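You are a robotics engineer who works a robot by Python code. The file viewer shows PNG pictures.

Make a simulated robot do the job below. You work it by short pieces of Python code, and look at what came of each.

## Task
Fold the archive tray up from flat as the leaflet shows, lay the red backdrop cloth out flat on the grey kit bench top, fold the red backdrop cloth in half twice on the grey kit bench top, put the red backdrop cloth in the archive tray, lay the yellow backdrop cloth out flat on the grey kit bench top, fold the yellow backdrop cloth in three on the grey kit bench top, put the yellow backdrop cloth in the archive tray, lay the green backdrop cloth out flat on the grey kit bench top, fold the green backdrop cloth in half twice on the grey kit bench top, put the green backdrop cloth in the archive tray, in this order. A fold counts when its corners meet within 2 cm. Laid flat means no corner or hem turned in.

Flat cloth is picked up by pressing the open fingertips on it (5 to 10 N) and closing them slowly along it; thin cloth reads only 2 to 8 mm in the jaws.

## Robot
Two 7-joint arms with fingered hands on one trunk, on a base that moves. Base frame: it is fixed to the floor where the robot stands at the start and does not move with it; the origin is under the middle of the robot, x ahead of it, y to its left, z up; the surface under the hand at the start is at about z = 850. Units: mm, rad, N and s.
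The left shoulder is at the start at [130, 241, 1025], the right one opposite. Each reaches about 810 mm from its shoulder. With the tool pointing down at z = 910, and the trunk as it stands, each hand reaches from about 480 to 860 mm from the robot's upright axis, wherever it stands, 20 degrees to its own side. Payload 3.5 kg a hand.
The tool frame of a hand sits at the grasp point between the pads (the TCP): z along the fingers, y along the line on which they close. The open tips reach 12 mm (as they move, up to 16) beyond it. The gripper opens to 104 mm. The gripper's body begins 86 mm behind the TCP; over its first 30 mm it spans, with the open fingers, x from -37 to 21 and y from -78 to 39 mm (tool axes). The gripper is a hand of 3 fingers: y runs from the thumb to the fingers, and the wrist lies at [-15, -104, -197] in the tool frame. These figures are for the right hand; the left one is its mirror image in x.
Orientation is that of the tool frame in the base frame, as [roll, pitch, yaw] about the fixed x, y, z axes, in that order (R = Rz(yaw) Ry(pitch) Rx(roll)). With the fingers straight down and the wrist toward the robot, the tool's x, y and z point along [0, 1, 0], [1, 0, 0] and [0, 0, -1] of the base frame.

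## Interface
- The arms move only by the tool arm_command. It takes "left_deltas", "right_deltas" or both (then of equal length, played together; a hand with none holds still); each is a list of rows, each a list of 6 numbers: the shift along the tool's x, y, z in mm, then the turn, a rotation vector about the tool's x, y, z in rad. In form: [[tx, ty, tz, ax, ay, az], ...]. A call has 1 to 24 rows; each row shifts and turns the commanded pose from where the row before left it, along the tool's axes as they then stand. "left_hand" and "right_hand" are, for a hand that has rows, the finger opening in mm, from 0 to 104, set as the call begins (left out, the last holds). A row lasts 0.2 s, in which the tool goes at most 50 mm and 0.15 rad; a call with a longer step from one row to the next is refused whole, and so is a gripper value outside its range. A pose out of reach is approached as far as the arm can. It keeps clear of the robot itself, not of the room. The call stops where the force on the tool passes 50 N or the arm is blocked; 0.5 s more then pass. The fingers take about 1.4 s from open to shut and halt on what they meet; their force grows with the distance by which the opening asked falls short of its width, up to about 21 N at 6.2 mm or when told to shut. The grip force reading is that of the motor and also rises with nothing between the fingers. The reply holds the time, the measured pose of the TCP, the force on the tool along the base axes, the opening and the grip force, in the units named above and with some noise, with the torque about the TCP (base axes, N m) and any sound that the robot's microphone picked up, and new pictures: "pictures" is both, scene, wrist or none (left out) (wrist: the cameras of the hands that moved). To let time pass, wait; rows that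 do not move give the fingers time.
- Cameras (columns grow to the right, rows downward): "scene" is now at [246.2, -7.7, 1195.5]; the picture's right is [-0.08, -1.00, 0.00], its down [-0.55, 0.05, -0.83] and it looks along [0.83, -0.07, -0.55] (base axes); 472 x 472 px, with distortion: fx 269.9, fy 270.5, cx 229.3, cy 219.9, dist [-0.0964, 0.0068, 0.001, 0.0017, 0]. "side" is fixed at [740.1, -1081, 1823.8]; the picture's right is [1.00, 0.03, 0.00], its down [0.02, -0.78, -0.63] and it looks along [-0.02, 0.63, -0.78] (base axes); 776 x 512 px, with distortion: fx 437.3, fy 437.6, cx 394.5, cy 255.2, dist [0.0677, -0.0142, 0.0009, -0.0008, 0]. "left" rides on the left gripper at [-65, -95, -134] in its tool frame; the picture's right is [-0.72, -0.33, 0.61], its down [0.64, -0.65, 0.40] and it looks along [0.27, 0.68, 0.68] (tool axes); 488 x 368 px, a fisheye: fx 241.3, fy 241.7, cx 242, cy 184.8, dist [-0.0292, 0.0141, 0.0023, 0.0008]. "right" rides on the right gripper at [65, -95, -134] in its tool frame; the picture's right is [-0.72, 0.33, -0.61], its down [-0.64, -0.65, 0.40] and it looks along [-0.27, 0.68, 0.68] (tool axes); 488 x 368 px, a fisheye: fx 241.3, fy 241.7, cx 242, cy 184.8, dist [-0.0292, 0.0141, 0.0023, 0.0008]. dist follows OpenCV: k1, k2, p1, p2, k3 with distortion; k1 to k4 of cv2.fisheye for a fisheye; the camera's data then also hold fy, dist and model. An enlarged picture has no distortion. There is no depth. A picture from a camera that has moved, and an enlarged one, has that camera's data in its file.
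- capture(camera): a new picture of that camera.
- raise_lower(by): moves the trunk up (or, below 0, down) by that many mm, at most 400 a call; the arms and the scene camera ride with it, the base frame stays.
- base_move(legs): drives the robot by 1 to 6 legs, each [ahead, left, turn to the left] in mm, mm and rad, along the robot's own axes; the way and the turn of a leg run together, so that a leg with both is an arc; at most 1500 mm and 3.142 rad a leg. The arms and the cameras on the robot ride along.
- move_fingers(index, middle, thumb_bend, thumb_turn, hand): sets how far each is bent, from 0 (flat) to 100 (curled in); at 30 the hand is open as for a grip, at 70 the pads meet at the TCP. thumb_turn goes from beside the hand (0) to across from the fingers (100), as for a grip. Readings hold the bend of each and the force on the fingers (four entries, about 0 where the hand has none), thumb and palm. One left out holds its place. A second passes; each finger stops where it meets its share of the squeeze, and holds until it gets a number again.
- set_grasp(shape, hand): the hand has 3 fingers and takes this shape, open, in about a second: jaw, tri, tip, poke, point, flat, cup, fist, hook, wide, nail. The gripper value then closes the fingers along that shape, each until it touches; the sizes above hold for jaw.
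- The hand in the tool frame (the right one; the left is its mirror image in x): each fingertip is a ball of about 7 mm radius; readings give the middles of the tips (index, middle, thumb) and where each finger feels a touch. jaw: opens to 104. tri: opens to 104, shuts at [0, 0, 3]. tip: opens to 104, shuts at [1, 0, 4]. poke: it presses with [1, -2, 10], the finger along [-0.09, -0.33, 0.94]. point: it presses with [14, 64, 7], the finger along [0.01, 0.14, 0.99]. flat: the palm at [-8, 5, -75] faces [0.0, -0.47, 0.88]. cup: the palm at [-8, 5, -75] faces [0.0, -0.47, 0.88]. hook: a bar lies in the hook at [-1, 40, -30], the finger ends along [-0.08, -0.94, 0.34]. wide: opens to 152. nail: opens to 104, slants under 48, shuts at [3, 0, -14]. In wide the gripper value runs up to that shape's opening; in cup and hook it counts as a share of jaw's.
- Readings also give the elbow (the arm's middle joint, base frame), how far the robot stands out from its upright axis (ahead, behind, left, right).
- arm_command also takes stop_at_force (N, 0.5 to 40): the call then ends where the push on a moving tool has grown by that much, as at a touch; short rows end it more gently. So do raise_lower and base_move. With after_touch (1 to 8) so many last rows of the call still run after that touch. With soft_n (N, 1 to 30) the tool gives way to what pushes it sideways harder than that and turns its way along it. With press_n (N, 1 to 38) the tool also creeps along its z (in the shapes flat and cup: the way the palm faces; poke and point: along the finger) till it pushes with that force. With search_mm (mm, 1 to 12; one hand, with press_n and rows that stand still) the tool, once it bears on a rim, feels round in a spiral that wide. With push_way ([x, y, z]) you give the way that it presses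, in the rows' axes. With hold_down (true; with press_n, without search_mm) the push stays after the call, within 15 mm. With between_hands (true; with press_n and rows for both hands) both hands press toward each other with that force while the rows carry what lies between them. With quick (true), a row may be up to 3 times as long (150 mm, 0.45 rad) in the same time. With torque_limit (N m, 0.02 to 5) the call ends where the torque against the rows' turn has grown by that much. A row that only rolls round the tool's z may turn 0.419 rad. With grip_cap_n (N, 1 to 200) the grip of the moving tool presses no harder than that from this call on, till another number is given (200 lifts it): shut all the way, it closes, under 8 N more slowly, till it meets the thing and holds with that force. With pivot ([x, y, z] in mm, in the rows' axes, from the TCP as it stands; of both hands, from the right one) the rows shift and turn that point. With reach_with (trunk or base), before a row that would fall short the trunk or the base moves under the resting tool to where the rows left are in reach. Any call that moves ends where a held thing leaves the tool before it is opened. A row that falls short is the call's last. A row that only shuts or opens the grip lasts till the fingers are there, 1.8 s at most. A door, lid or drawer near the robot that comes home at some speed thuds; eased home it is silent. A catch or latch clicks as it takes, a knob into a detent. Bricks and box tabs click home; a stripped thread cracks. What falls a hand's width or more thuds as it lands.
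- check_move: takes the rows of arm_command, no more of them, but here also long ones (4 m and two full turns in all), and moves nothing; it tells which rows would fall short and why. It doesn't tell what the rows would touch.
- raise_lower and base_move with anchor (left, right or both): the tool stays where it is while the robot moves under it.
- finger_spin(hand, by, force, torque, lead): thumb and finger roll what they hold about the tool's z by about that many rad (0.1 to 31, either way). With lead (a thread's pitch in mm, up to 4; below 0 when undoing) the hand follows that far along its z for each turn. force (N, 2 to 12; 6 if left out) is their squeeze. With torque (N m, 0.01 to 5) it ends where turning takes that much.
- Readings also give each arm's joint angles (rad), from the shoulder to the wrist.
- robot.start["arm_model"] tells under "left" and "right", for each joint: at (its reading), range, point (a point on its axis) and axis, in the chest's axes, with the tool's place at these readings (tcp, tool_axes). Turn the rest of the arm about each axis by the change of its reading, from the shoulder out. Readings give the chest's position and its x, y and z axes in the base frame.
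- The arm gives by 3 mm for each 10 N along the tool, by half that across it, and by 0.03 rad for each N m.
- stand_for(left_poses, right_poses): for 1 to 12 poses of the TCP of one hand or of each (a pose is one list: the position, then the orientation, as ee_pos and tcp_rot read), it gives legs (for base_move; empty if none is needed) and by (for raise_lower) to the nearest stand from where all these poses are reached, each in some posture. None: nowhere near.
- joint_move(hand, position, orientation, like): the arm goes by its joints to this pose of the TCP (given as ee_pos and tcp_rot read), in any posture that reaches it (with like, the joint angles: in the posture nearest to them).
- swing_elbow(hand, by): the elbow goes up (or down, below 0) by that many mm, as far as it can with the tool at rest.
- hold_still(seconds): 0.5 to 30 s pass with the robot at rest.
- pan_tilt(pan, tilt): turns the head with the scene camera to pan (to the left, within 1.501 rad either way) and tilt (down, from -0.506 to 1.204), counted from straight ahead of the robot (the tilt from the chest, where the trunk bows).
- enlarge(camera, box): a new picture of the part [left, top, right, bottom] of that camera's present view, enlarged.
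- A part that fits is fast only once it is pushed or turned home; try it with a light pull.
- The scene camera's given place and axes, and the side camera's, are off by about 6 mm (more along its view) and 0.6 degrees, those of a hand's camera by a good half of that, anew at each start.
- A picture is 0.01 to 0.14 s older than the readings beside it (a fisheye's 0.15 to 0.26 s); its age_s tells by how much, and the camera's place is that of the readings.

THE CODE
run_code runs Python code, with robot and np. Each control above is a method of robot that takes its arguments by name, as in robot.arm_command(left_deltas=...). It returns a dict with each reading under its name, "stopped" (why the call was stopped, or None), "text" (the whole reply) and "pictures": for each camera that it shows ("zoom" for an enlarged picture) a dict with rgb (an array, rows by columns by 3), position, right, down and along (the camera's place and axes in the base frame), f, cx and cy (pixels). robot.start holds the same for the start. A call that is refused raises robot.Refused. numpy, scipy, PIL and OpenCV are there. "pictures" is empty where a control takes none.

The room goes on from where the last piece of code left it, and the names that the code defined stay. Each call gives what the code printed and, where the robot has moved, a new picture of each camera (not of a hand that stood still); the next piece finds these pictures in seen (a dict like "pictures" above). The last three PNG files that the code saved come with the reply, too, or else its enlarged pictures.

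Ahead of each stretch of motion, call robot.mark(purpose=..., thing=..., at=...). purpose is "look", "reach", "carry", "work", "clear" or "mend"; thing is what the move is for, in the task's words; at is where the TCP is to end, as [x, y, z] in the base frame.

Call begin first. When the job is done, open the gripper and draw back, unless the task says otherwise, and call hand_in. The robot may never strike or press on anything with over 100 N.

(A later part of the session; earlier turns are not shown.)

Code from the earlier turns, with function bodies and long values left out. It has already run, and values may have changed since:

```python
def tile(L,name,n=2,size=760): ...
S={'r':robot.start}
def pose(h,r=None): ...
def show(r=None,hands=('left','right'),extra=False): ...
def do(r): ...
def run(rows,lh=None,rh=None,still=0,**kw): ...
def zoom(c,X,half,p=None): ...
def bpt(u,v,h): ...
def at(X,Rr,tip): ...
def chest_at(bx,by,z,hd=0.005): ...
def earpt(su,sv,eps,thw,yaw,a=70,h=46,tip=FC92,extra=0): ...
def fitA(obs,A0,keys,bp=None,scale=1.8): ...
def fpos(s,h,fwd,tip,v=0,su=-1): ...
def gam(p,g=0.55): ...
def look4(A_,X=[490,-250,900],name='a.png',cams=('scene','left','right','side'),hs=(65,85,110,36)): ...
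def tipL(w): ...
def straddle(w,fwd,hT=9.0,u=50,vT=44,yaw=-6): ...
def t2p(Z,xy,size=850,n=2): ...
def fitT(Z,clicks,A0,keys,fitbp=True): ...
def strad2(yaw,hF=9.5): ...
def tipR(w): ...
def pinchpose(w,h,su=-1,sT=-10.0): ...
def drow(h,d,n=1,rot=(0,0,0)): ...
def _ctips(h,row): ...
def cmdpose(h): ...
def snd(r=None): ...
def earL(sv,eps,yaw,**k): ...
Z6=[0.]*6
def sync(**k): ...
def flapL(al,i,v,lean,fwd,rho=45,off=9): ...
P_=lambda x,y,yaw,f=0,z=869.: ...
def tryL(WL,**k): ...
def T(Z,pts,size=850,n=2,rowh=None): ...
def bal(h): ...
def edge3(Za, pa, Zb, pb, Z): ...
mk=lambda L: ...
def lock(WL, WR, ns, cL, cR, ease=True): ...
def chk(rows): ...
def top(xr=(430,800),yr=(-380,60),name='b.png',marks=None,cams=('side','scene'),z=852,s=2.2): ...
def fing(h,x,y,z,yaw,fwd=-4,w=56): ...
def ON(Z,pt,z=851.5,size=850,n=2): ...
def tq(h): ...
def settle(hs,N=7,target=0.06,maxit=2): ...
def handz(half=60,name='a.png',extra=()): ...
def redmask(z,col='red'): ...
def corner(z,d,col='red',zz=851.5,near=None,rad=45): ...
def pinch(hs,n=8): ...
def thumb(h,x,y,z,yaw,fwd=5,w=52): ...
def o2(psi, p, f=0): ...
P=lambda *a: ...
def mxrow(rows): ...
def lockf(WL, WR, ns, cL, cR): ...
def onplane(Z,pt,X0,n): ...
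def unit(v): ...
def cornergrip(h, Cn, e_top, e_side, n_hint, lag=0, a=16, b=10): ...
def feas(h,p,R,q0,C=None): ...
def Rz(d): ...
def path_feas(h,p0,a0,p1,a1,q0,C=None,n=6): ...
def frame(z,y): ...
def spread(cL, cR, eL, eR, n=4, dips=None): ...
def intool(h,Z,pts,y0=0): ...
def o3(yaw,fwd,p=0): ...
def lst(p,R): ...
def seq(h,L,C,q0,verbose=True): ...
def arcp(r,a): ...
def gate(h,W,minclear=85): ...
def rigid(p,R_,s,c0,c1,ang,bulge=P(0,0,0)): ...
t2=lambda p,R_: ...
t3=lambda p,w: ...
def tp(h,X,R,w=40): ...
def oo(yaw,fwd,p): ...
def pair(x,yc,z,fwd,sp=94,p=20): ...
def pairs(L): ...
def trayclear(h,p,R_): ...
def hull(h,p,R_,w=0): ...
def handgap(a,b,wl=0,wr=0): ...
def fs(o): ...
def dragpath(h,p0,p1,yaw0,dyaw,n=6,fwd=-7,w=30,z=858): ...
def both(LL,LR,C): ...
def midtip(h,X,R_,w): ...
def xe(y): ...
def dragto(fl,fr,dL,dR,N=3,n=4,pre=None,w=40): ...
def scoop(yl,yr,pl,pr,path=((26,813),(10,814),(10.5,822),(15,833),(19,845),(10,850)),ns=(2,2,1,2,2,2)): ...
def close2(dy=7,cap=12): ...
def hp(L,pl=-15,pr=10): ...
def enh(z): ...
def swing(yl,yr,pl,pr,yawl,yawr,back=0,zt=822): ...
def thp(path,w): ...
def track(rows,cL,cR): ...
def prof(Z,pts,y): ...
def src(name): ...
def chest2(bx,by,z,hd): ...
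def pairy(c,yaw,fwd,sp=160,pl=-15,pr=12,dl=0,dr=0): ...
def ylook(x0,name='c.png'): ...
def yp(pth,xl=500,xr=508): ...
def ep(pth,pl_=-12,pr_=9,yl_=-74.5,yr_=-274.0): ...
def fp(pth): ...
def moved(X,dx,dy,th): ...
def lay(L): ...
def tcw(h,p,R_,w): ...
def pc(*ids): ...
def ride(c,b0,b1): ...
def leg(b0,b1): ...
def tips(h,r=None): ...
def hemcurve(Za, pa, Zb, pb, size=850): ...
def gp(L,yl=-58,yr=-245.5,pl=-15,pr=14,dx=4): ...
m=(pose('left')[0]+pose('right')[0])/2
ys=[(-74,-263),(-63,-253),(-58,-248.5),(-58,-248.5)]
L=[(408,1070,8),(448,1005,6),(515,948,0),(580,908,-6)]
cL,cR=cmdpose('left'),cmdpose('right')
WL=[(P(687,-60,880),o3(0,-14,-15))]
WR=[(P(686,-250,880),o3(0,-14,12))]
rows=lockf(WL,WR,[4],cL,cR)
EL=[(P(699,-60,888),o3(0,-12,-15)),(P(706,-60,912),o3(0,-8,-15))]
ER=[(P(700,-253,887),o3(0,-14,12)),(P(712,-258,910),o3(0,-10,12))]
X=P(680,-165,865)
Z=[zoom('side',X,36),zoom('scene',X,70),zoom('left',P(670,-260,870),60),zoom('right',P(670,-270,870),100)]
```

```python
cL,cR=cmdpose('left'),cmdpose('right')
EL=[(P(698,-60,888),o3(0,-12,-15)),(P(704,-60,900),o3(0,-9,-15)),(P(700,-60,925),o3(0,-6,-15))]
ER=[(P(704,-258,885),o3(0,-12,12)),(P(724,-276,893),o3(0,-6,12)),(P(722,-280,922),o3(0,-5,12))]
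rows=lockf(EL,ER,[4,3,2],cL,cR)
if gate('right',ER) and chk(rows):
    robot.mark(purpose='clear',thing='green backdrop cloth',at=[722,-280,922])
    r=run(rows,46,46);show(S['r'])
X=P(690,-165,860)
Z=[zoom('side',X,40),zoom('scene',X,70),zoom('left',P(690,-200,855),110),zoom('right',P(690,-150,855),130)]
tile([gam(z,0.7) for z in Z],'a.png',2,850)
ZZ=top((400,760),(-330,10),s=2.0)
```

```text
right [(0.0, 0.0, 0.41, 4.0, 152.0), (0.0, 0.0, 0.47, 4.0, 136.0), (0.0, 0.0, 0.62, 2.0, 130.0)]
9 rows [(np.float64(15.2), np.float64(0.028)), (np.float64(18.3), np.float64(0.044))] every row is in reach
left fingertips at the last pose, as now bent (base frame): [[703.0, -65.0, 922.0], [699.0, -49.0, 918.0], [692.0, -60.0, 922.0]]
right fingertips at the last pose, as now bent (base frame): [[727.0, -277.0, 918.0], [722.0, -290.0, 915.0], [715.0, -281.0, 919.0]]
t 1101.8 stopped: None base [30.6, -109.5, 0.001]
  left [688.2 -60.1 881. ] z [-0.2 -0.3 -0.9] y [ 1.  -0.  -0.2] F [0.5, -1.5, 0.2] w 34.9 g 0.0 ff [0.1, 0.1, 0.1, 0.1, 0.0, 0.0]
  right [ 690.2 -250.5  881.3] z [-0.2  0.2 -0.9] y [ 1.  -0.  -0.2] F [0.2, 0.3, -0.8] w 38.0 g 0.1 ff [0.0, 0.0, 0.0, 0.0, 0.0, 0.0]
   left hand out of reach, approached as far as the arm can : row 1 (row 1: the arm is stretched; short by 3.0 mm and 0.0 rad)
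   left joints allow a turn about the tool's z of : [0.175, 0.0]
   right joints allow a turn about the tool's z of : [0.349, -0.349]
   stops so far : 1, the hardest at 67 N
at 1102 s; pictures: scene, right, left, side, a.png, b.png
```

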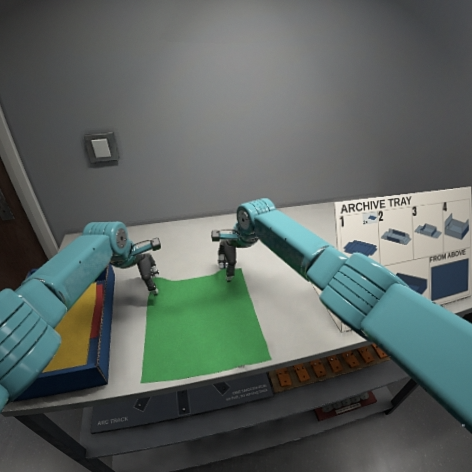

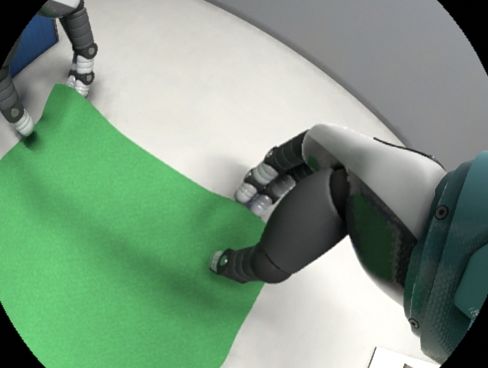

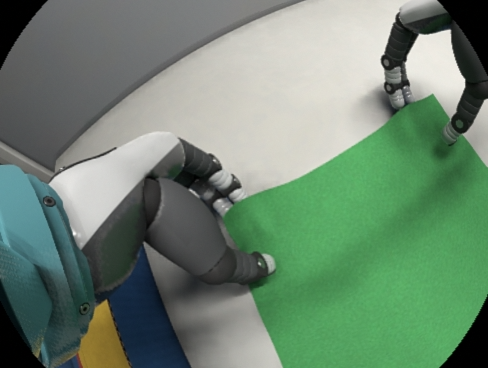

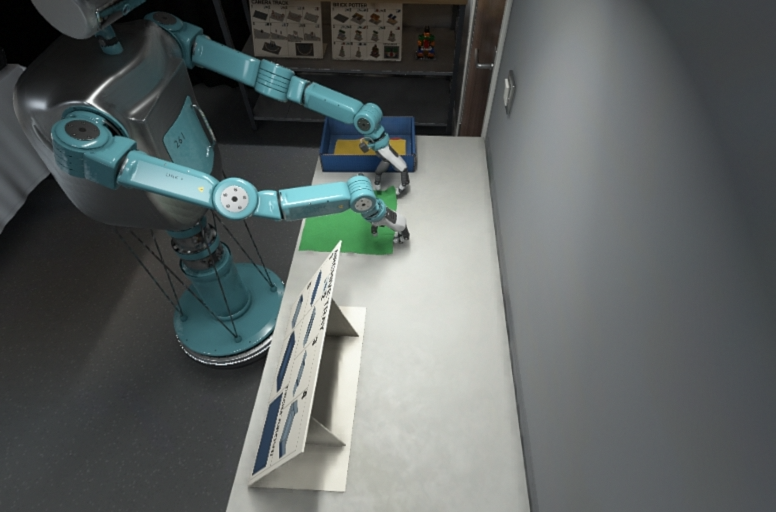

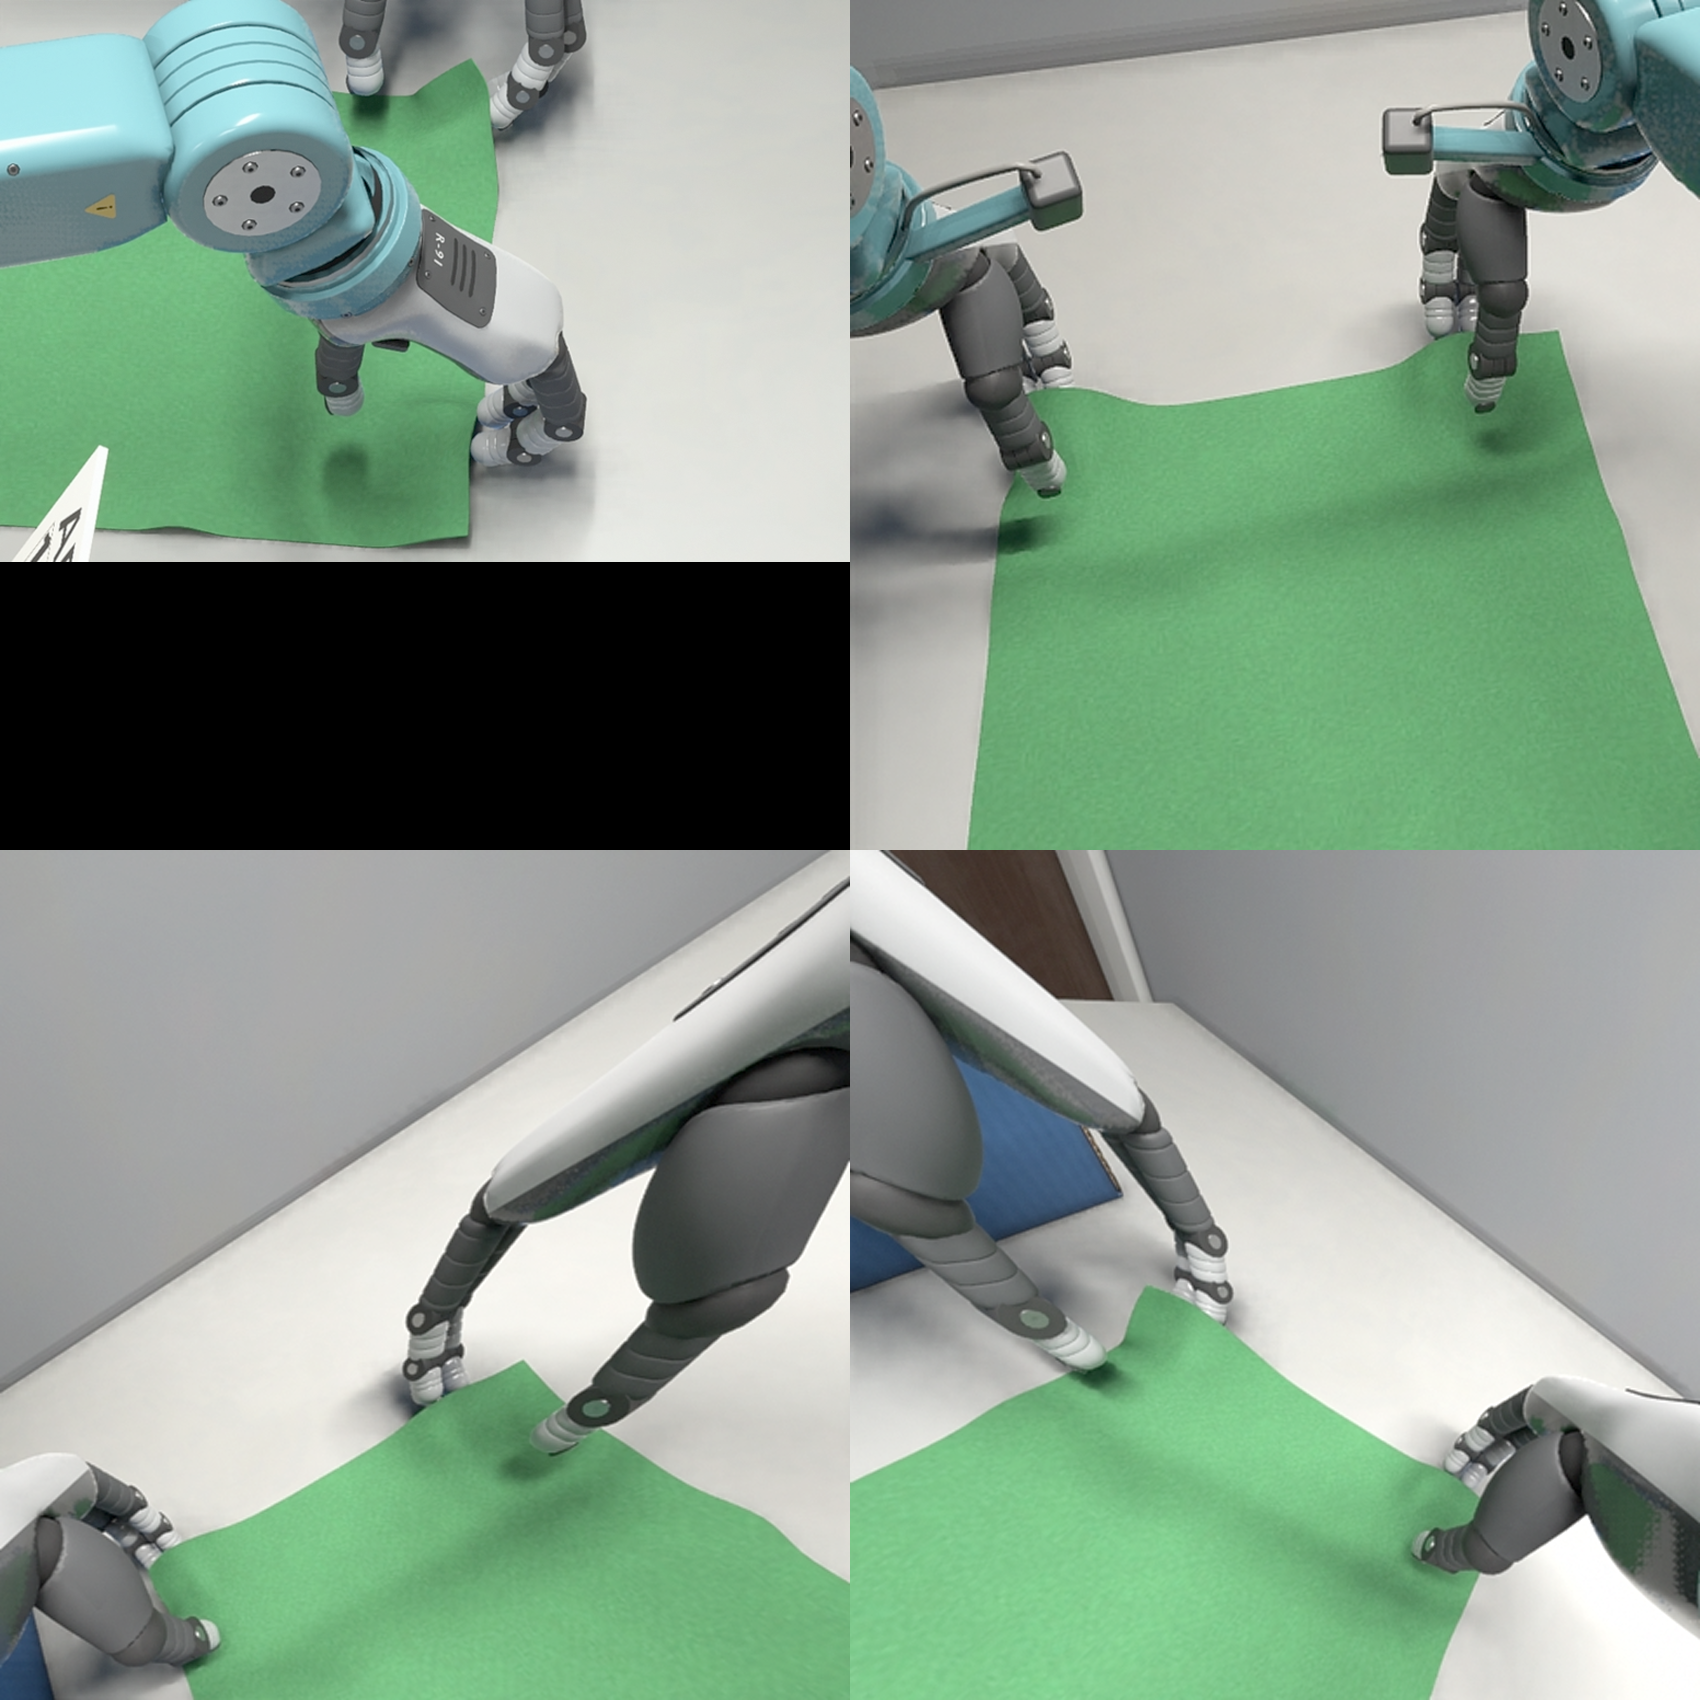

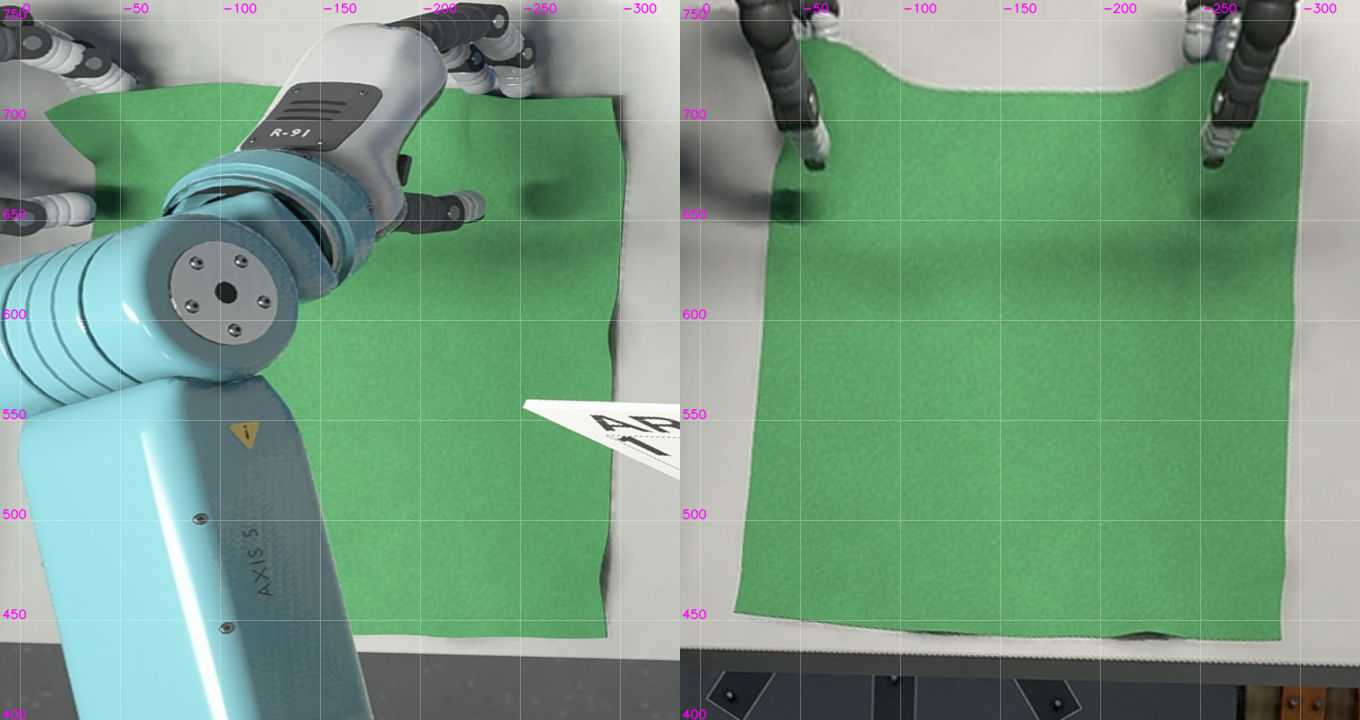

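```python
cL,cR=cmdpose('left'),cmdpose('right');print(cL[0],cR[0])
fl=fing('left',491,-47,861,-20,-6,64);fr=fing('right',481,-260,861,10,-6,64)
WL=[(P(689,-60,885),o3(0,-8,-15)),(P(694,-60,894),o3(0,-2,-14)),(P(688,-58,920),o3(-2,0,-12)),(P(575,-48,930),o3(-14,-3,-4)),(fl[0]+P(4,0,30),fl[1])]
WR=[(P(694,-251,885),o3(0,-9,12)),(P(700,-252,894),o3(0,-4,12)),(P(692,-254,920),o3(0,-2,10)),(P(570,-262,930),o3(6,-3,4)),(fr[0]+P(4,0,30),fr[1])]
rows=lockf(WL,WR,[2,2,2,4,4],cL,cR)
gate('left',WL)
if gate('right',WR) and chk(rows):
    robot.mark(purpose='clear',thing='green backdrop cloth',at=[float(v) for v in WR[-1][0]])
    r=run(rows,64,64,still=4);show(S['r'])
X=P(580,-160,852)
Z=[zoom('side',X,48),zoom('scene',P(700,-165,852),70),zoom('left',P(620,-160,855),130),zoom('right',P(620,-160,855),130)]
tile([gam(z,0.8) for z in Z],'a.png',2,850)
ZZ=top((400,760),(-330,10),s=2.0)
```

```text
[688.6 -59.8 880.2] [ 690.  -250.8  880.7]
left [(0.0, 0.0, 0.48, 2.0, 454.0), (0.0, 0.0, 0.54, 2.0, 452.0), (0.0, 0.0, 0.6, 2.0, 448.0), (0.0, 0.0, 0.75, 6.0, 431.0), (0.0, 0.0, 0.47, 4.0, 439.0)]
right [(0.0, 0.0, 0.59, 2.0, 152.0), (0.0, 0.0, 0.64, 2.0, 150.0), (0.0, 0.0, 0.7, 2.0, 156.0), (0.0, 0.0, 0.62, 6.0, 195.0), (0.0, 0.0, 0.33, 4.0, 213.0)]
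14 rows [(np.float64(35.7), np.float64(0.076)), (np.float64(38.1), np.float64(0.048))] every row is in reach
left fingertips at the last pose, as now bent (base frame): [[482.0, -52.0, 892.0], [488.0, -36.0, 892.0], [427.0, -25.0, 899.0]]
right fingertips at the last pose, as now bent (base frame): [[474.0, -253.0, 892.0], [477.0, -269.0, 892.0], [415.0, -269.0, 899.0]]
t 1105.7 stopped: None base [30.6, -109.5, 0.001]
  left [456.2 -36.8 898.7] z [-0.1  0.  -1. ] y [ 0.9 -0.3 -0.1] F [0.6, 0.6, 0.6] w 65.0 g 0.0 ff [0.0, 0.1, 0.0, 0.1, 0.0, 0.0]
  right [ 448.  -263.5  898.4] z [-0.1 -0.  -1. ] y [ 1.   0.2 -0.1] F [-0.1, 0.6, 0.6] w 61.1 g 0.0 ff [0.0, 0.1, 0.1, 0.1, 0.0, 0.0]
   left_mean force : [-0.15, -0.18, 0.27]
   right_mean force : [-0.07, -0.04, -0.18]
   left joints allow a turn about the tool's z of : [3.665, -2.094]
   right joints allow a turn about the tool's z of : [0.698, -3.84]
   stops so far : 1, the hardest at 67 N
at 1106 s; pictures: scene, right, left, side, a.png, b.png
```

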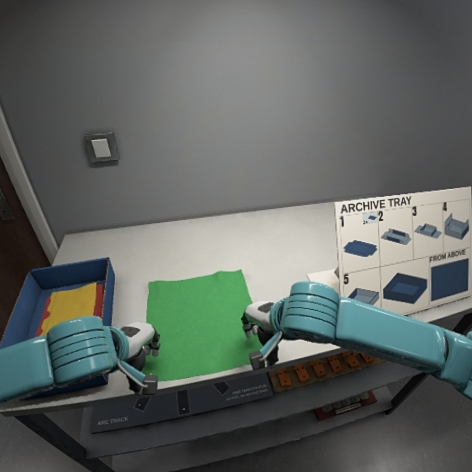

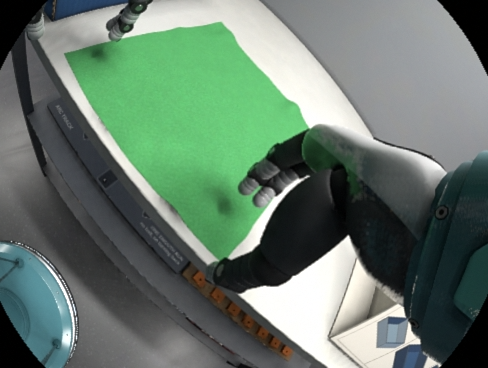

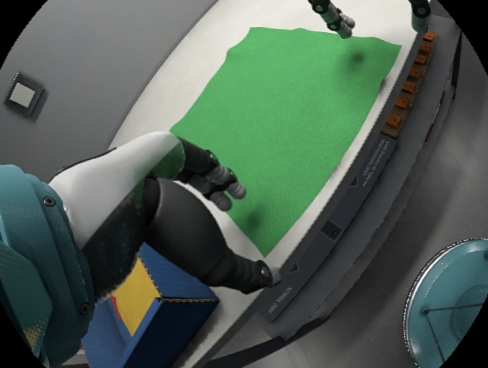

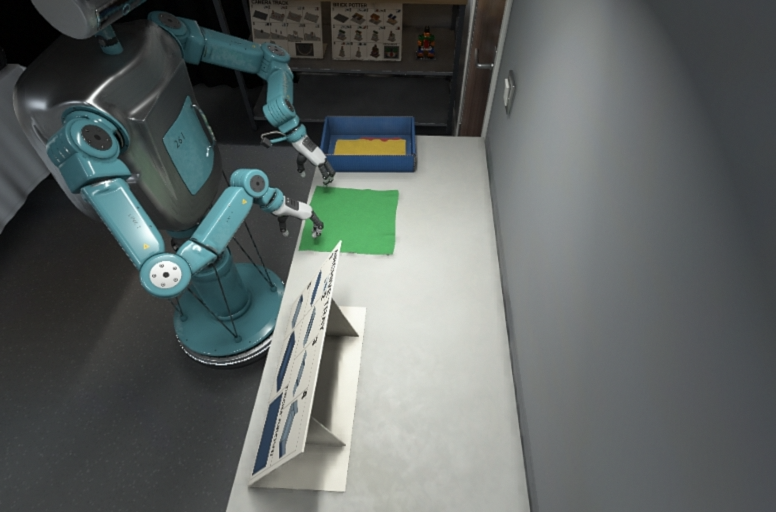

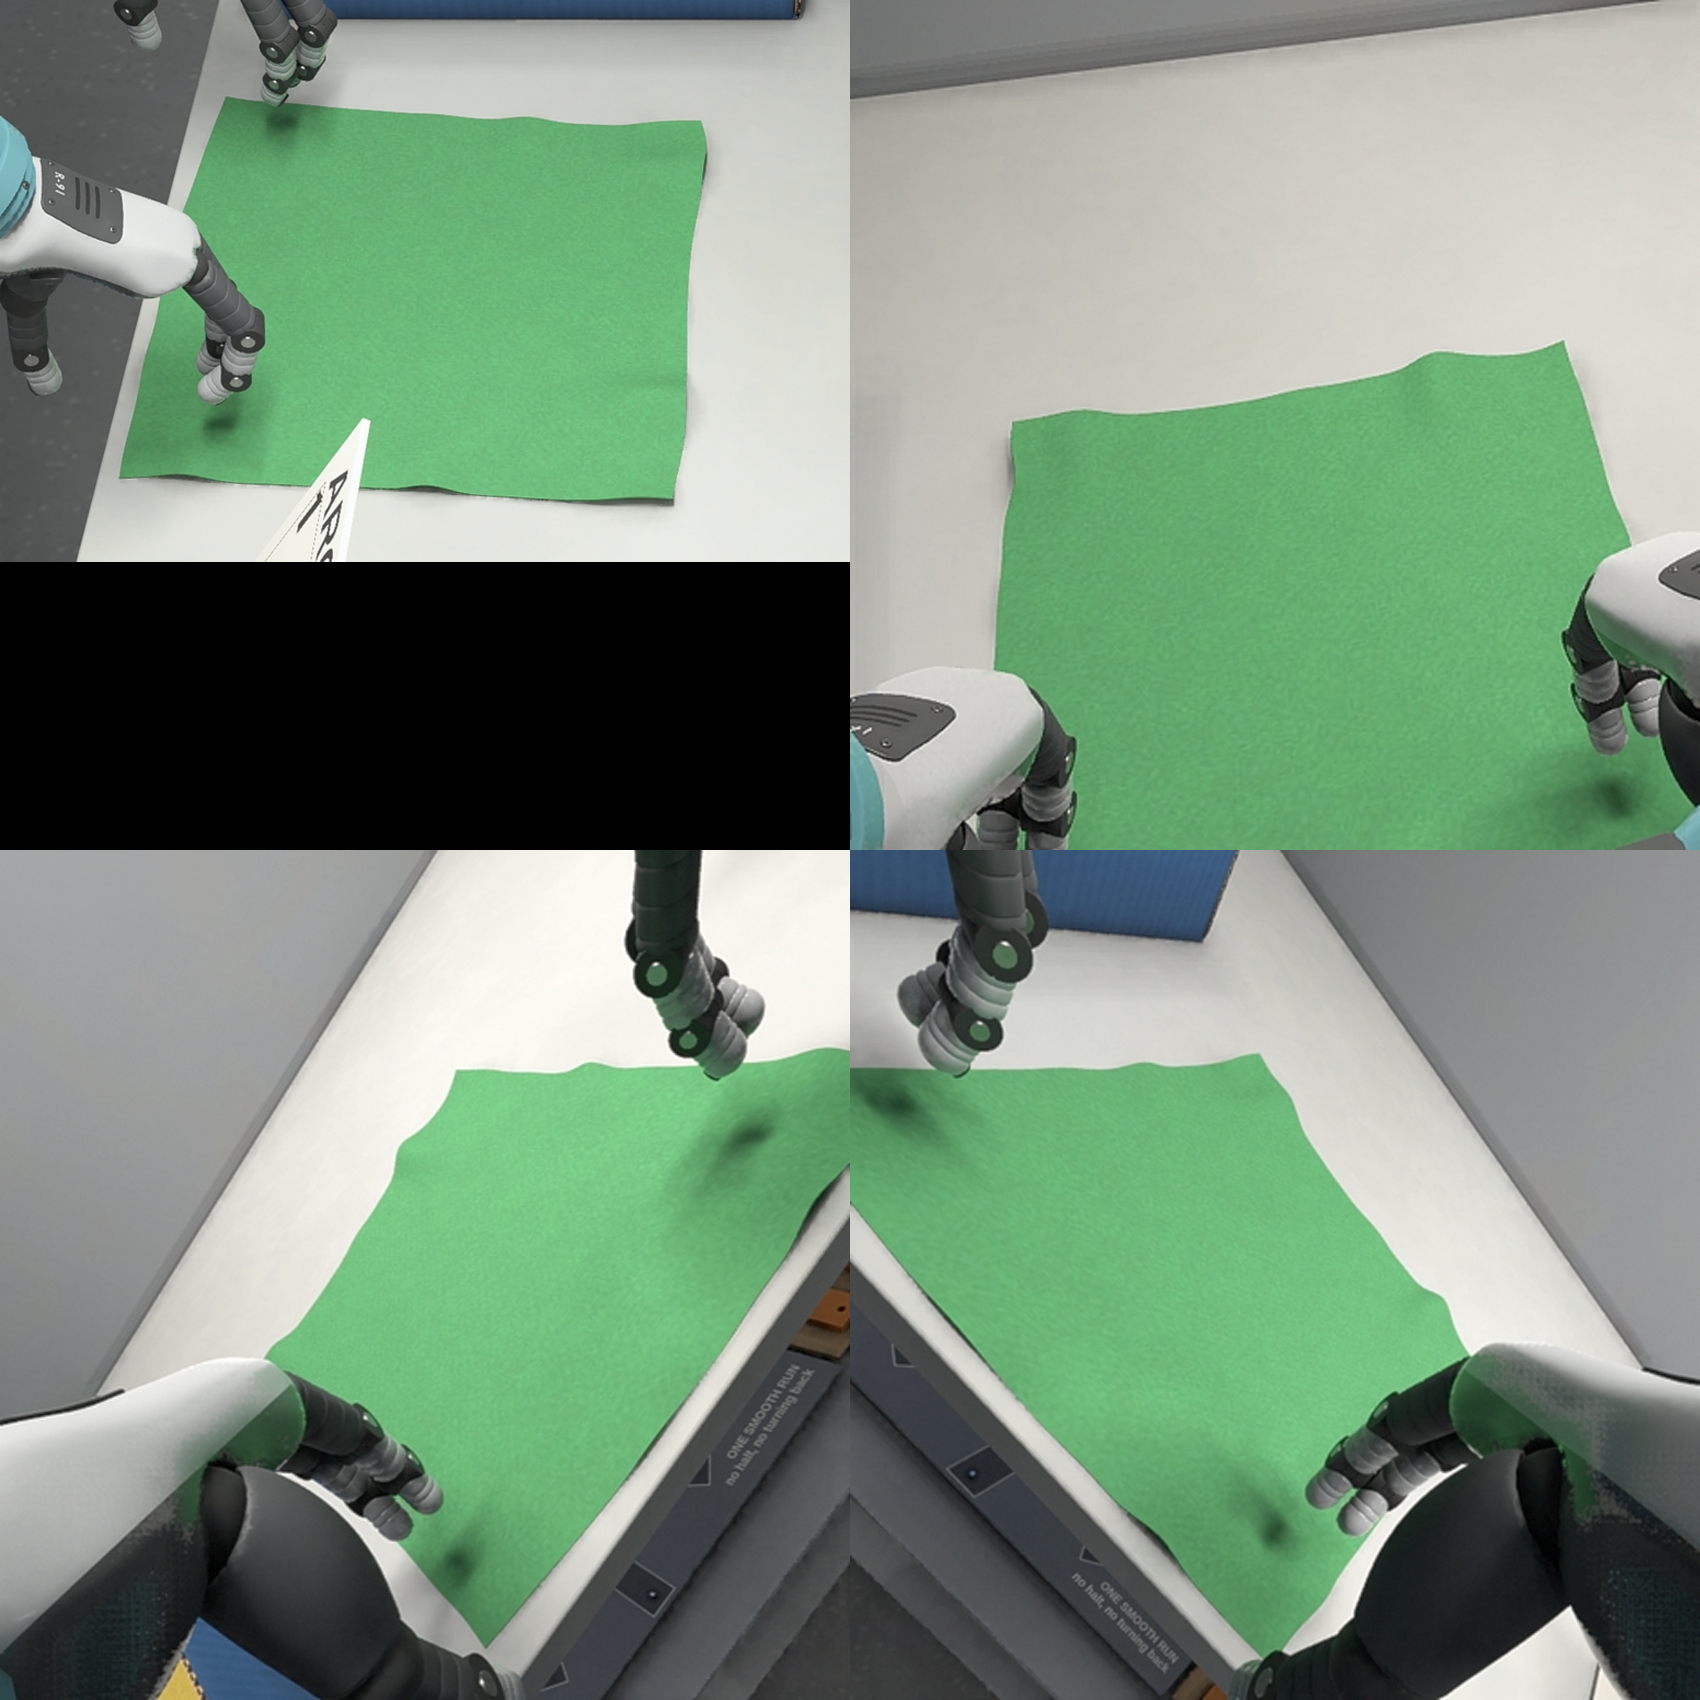

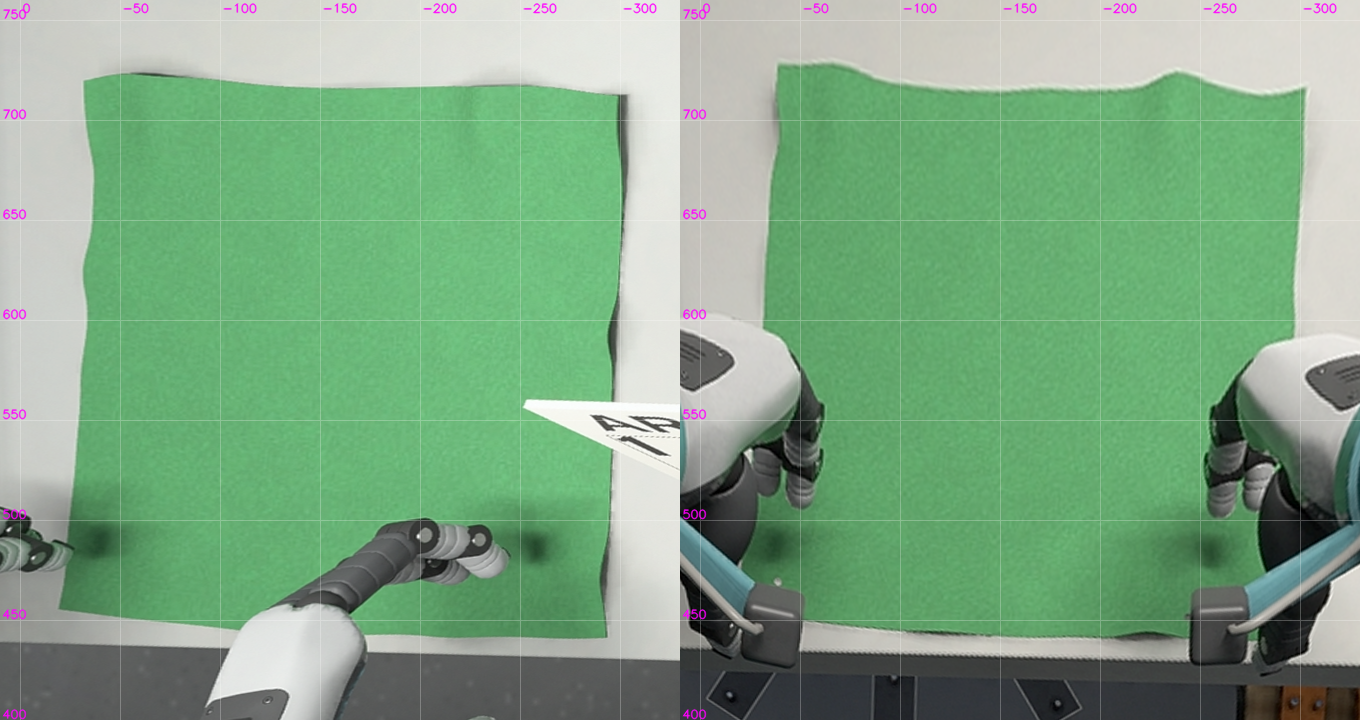

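```python
gD=T(Z,[(226,97),(850+1,0)][:1]+[(486,1647)]);gB=T(Z,[(701,121),(1013,422),(1259,1053)]);gA=T(Z,[(674,499),(1564,341),(456,1070)])
cL,cR=cmdpose('left'),cmdpose('right')
fl=fing('left',492,-49,860.5,-20,-6,64);fr=fing('right',481,-262,860.5,10,-6,64)
rows=lockf([fl],[fr],[3],cL,cR)
robot.mark(purpose='reach',thing='green backdrop cloth',at=[float(v) for v in fr[0]])
run(rows)
do(robot.arm_command(left_deltas=[Z6]*5,right_deltas=[Z6]*5,press_n=5));show(S['r'],extra=True)
if min(S['r'][h+'_contact_force'][2] for h in ('left','right'))>2.5:
    robot.mark(purpose='work',thing='green backdrop cloth',at=[408,-268,866])
    do(robot.arm_command(left_deltas=drow('left',[-42,0,0],6),right_deltas=drow('right',[-37,0,0],6),press_n=5));show(S['r'],extra=True)
ZZ=top((380,740),(-330,10),s=2.0)
```

```text
[456.  -14.9 848.9] [1.4 1.4] [[455.9, -18.8], [456.1, -14.4]]
[720.2 -40.7 860.4] [0.6 0.6 0.9] [[720.2, -31.4], [728.5, -39.1], [741.0, -30.7]]
[ 713.8 -301.3  855.3] [0.7 1.5 2.1] [[713.2, -298.4], [716.7, -303.6], [724.7, -306.1]]
t 1108.4 stopped: None base [30.6, -109.5, 0.001]
  left [455.  -37.5 865.9] z [-0.1  0.  -1. ] y [ 0.9 -0.3 -0.1] F [-0.1, 1.9, 5.6] w 65.4 g 0.0 ff [0.0, 0.1, 0.0, 0.0, 0.0, 0.0]
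    q [1.042, 0.585, -1.443, 1.993, 0.522, -1.297, 1.094] elbow [302.6, 272.6, 1086.7] tips [[489.9, -56.1, 858.0], [494.6, -39.6, 858.2], [417.1, -24.1, 866.4]]
  right [ 443.  -264.7  866.2] z [-0.1 -0.  -1. ] y [ 1.   0.2 -0.1] F [0.5, -0.3, 6.3] w 61.8 g 0.1 ff [0.0, 0.1, 0.0, 0.0, 0.0, 0.1]
    q [0.621, 0.726, -0.976, 2.135, 0.403, -1.414, 0.925] elbow [217.3, -532.3, 1040.7] tips [[479.3, -252.1, 859.0], [482.6, -269.0, 858.3], [403.8, -271.6, 866.2]]
   left_mean force : [0.35, 0.61, 3.71]
   right_mean force : [0.17, -0.03, 3.38]
   left joints allow a turn about the tool's z of : [3.665, -2.094]
   right joints allow a turn about the tool's z of : [0.873, -3.84]
   stops so far : 1, the hardest at 67 N
t 1110.1 stopped: None base [30.6, -109.5, 0.001]
  left [412.8 -37.2 867. ] z [-0.1  0.  -1. ] y [ 0.9 -0.3 -0.1] F [1.2, -1.2, 4.4] w 65.5 g 0.0 ff [0.0, 0.0, 0.0, 0.0, 0.1, 0.1]
    q [0.99, 0.613, -1.463, 2.136, 0.445, -1.384, 1.169] elbow [291.3, 280.6, 1079.1] tips [[447.7, -55.8, 859.1], [452.4, -39.3, 859.3], [374.9, -23.8, 867.5]]
  right [ 406.5 -264.4  865.9] z [-0.1 -0.  -1. ] y [ 1.   0.2 -0.1] F [1.4, 0.9, 3.4] w 62.2 g 0.1 ff [0.0, 0.1, 0.0, 0.0, 0.0, 0.0]
    q [0.55, 0.766, -0.99, 2.258, 0.344, -1.459, 0.984] elbow [199.1, -541.2, 1037.5] tips [[442.7, -251.8, 858.6], [445.5, -267.4, 858.8], [367.3, -271.3, 866.1]]
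   left joints allow a turn about the tool's z of : [3.84, -1.745]
   right joints allow a turn about the tool's z of : [0.698, -4.014]
   stops so far : 1, the hardest at 67 N
at 1110 s; pictures: scene, right, left, side, b.png
```

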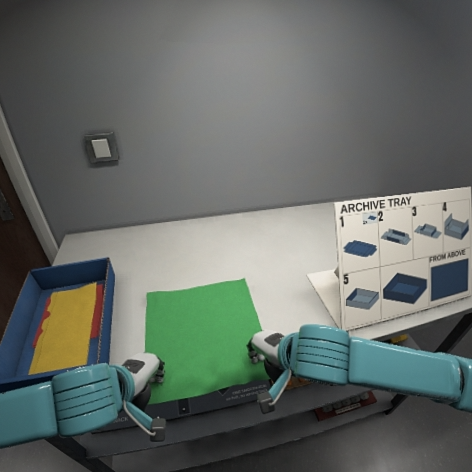

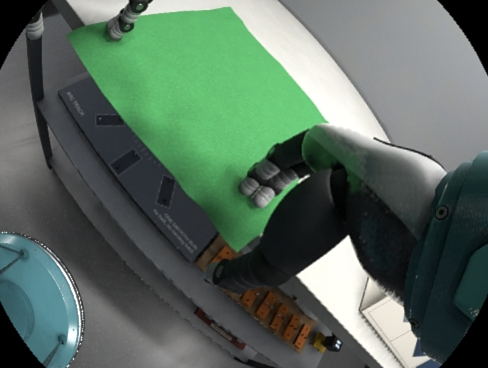

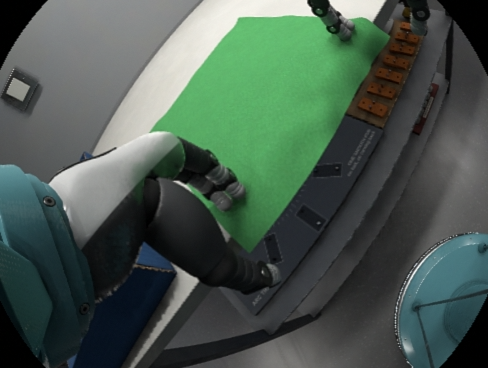

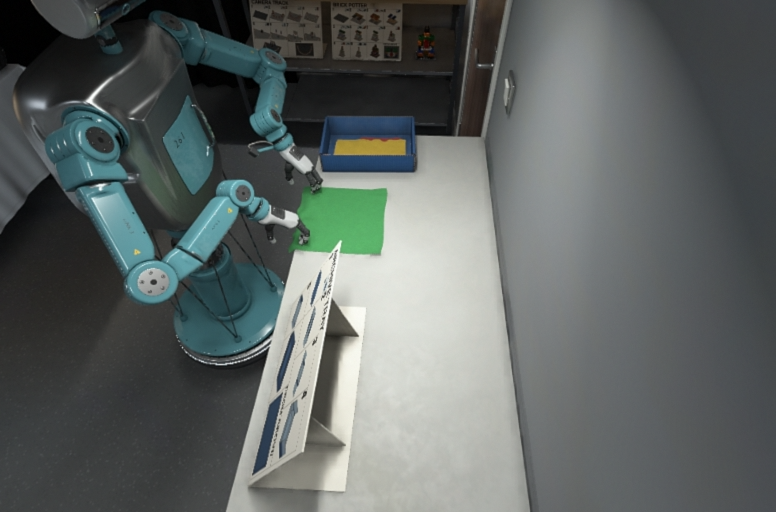

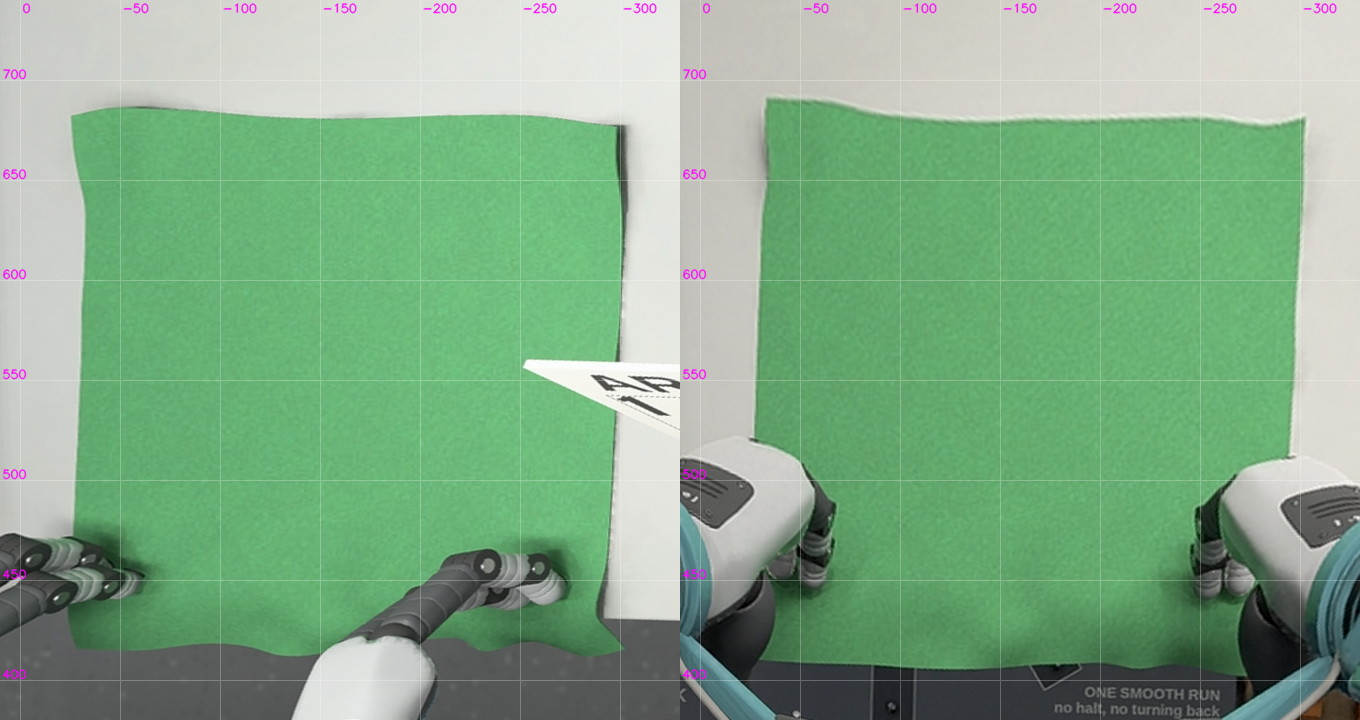

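```python
yl,yr,pl,pr=-44,-269,-15,10
robot.mark(purpose='reach',thing='green backdrop cloth',at=[425,-269,873])
swing(yl,yr,pl,pr,-20,10,zt=818)
Zs=zoom('scene',P(415,-157,840),80);ZLc=zoom('left',P(415,-150,840),120);ZRc=zoom('right',P(412,-160,840),120);Zd=zoom('side',P(415,-157,840),36)
tile([gam(z,0.7) for z in (Zs,ZLc,ZRc,Zd)],'a.png',2,850)
```

```text
right [(0.0, 0.0, 0.17, 4.0, 218.0), (0.0, 0.0, 0.17, 4.0, 218.0), (0.0, 0.0, 0.68, 4.0, 216.0)]
12 rows [(np.float64(12.9), np.float64(0.14)), (np.float64(12.9), np.float64(0.134))] every row is in reach
left fingertips at the last pose, as now bent (base frame): [[416.0, -50.0, 874.0], [419.0, -34.0, 872.0], [375.0, -44.0, 806.0]]
right fingertips at the last pose, as now bent (base frame): [[410.0, -263.0, 875.0], [412.0, -279.0, 872.0], [370.0, -269.0, 807.0]]
t 1112.9 stopped: None base [30.6, -109.5, 0.001]
  left [394.8 -42.9 841.6] z [ 0.8 -0.3 -0.5] y [ 0.5 -0.   0.9] F [-0.6, 0.3, -0.4] w 40.1 g 0.0 ff [0.1, 0.0, 0.0, 0.1, 0.0, 0.1]
  right [ 387.1 -269.3  842.8] z [ 0.8  0.2 -0.5] y [0.5 0.  0.9] F [0.1, -0.1, 0.2] w 39.4 g 0.0 ff [0.1, 0.0, 0.1, 0.0, 0.0, 0.1]
   left joints allow a turn about the tool's z of : [4.712, -2.094]
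   right joints allow a turn about the tool's z of : [2.793, -1.396]
   stops so far : 1, the hardest at 67 N
at 1113 s; pictures: scene, right, left, side, a.png
```

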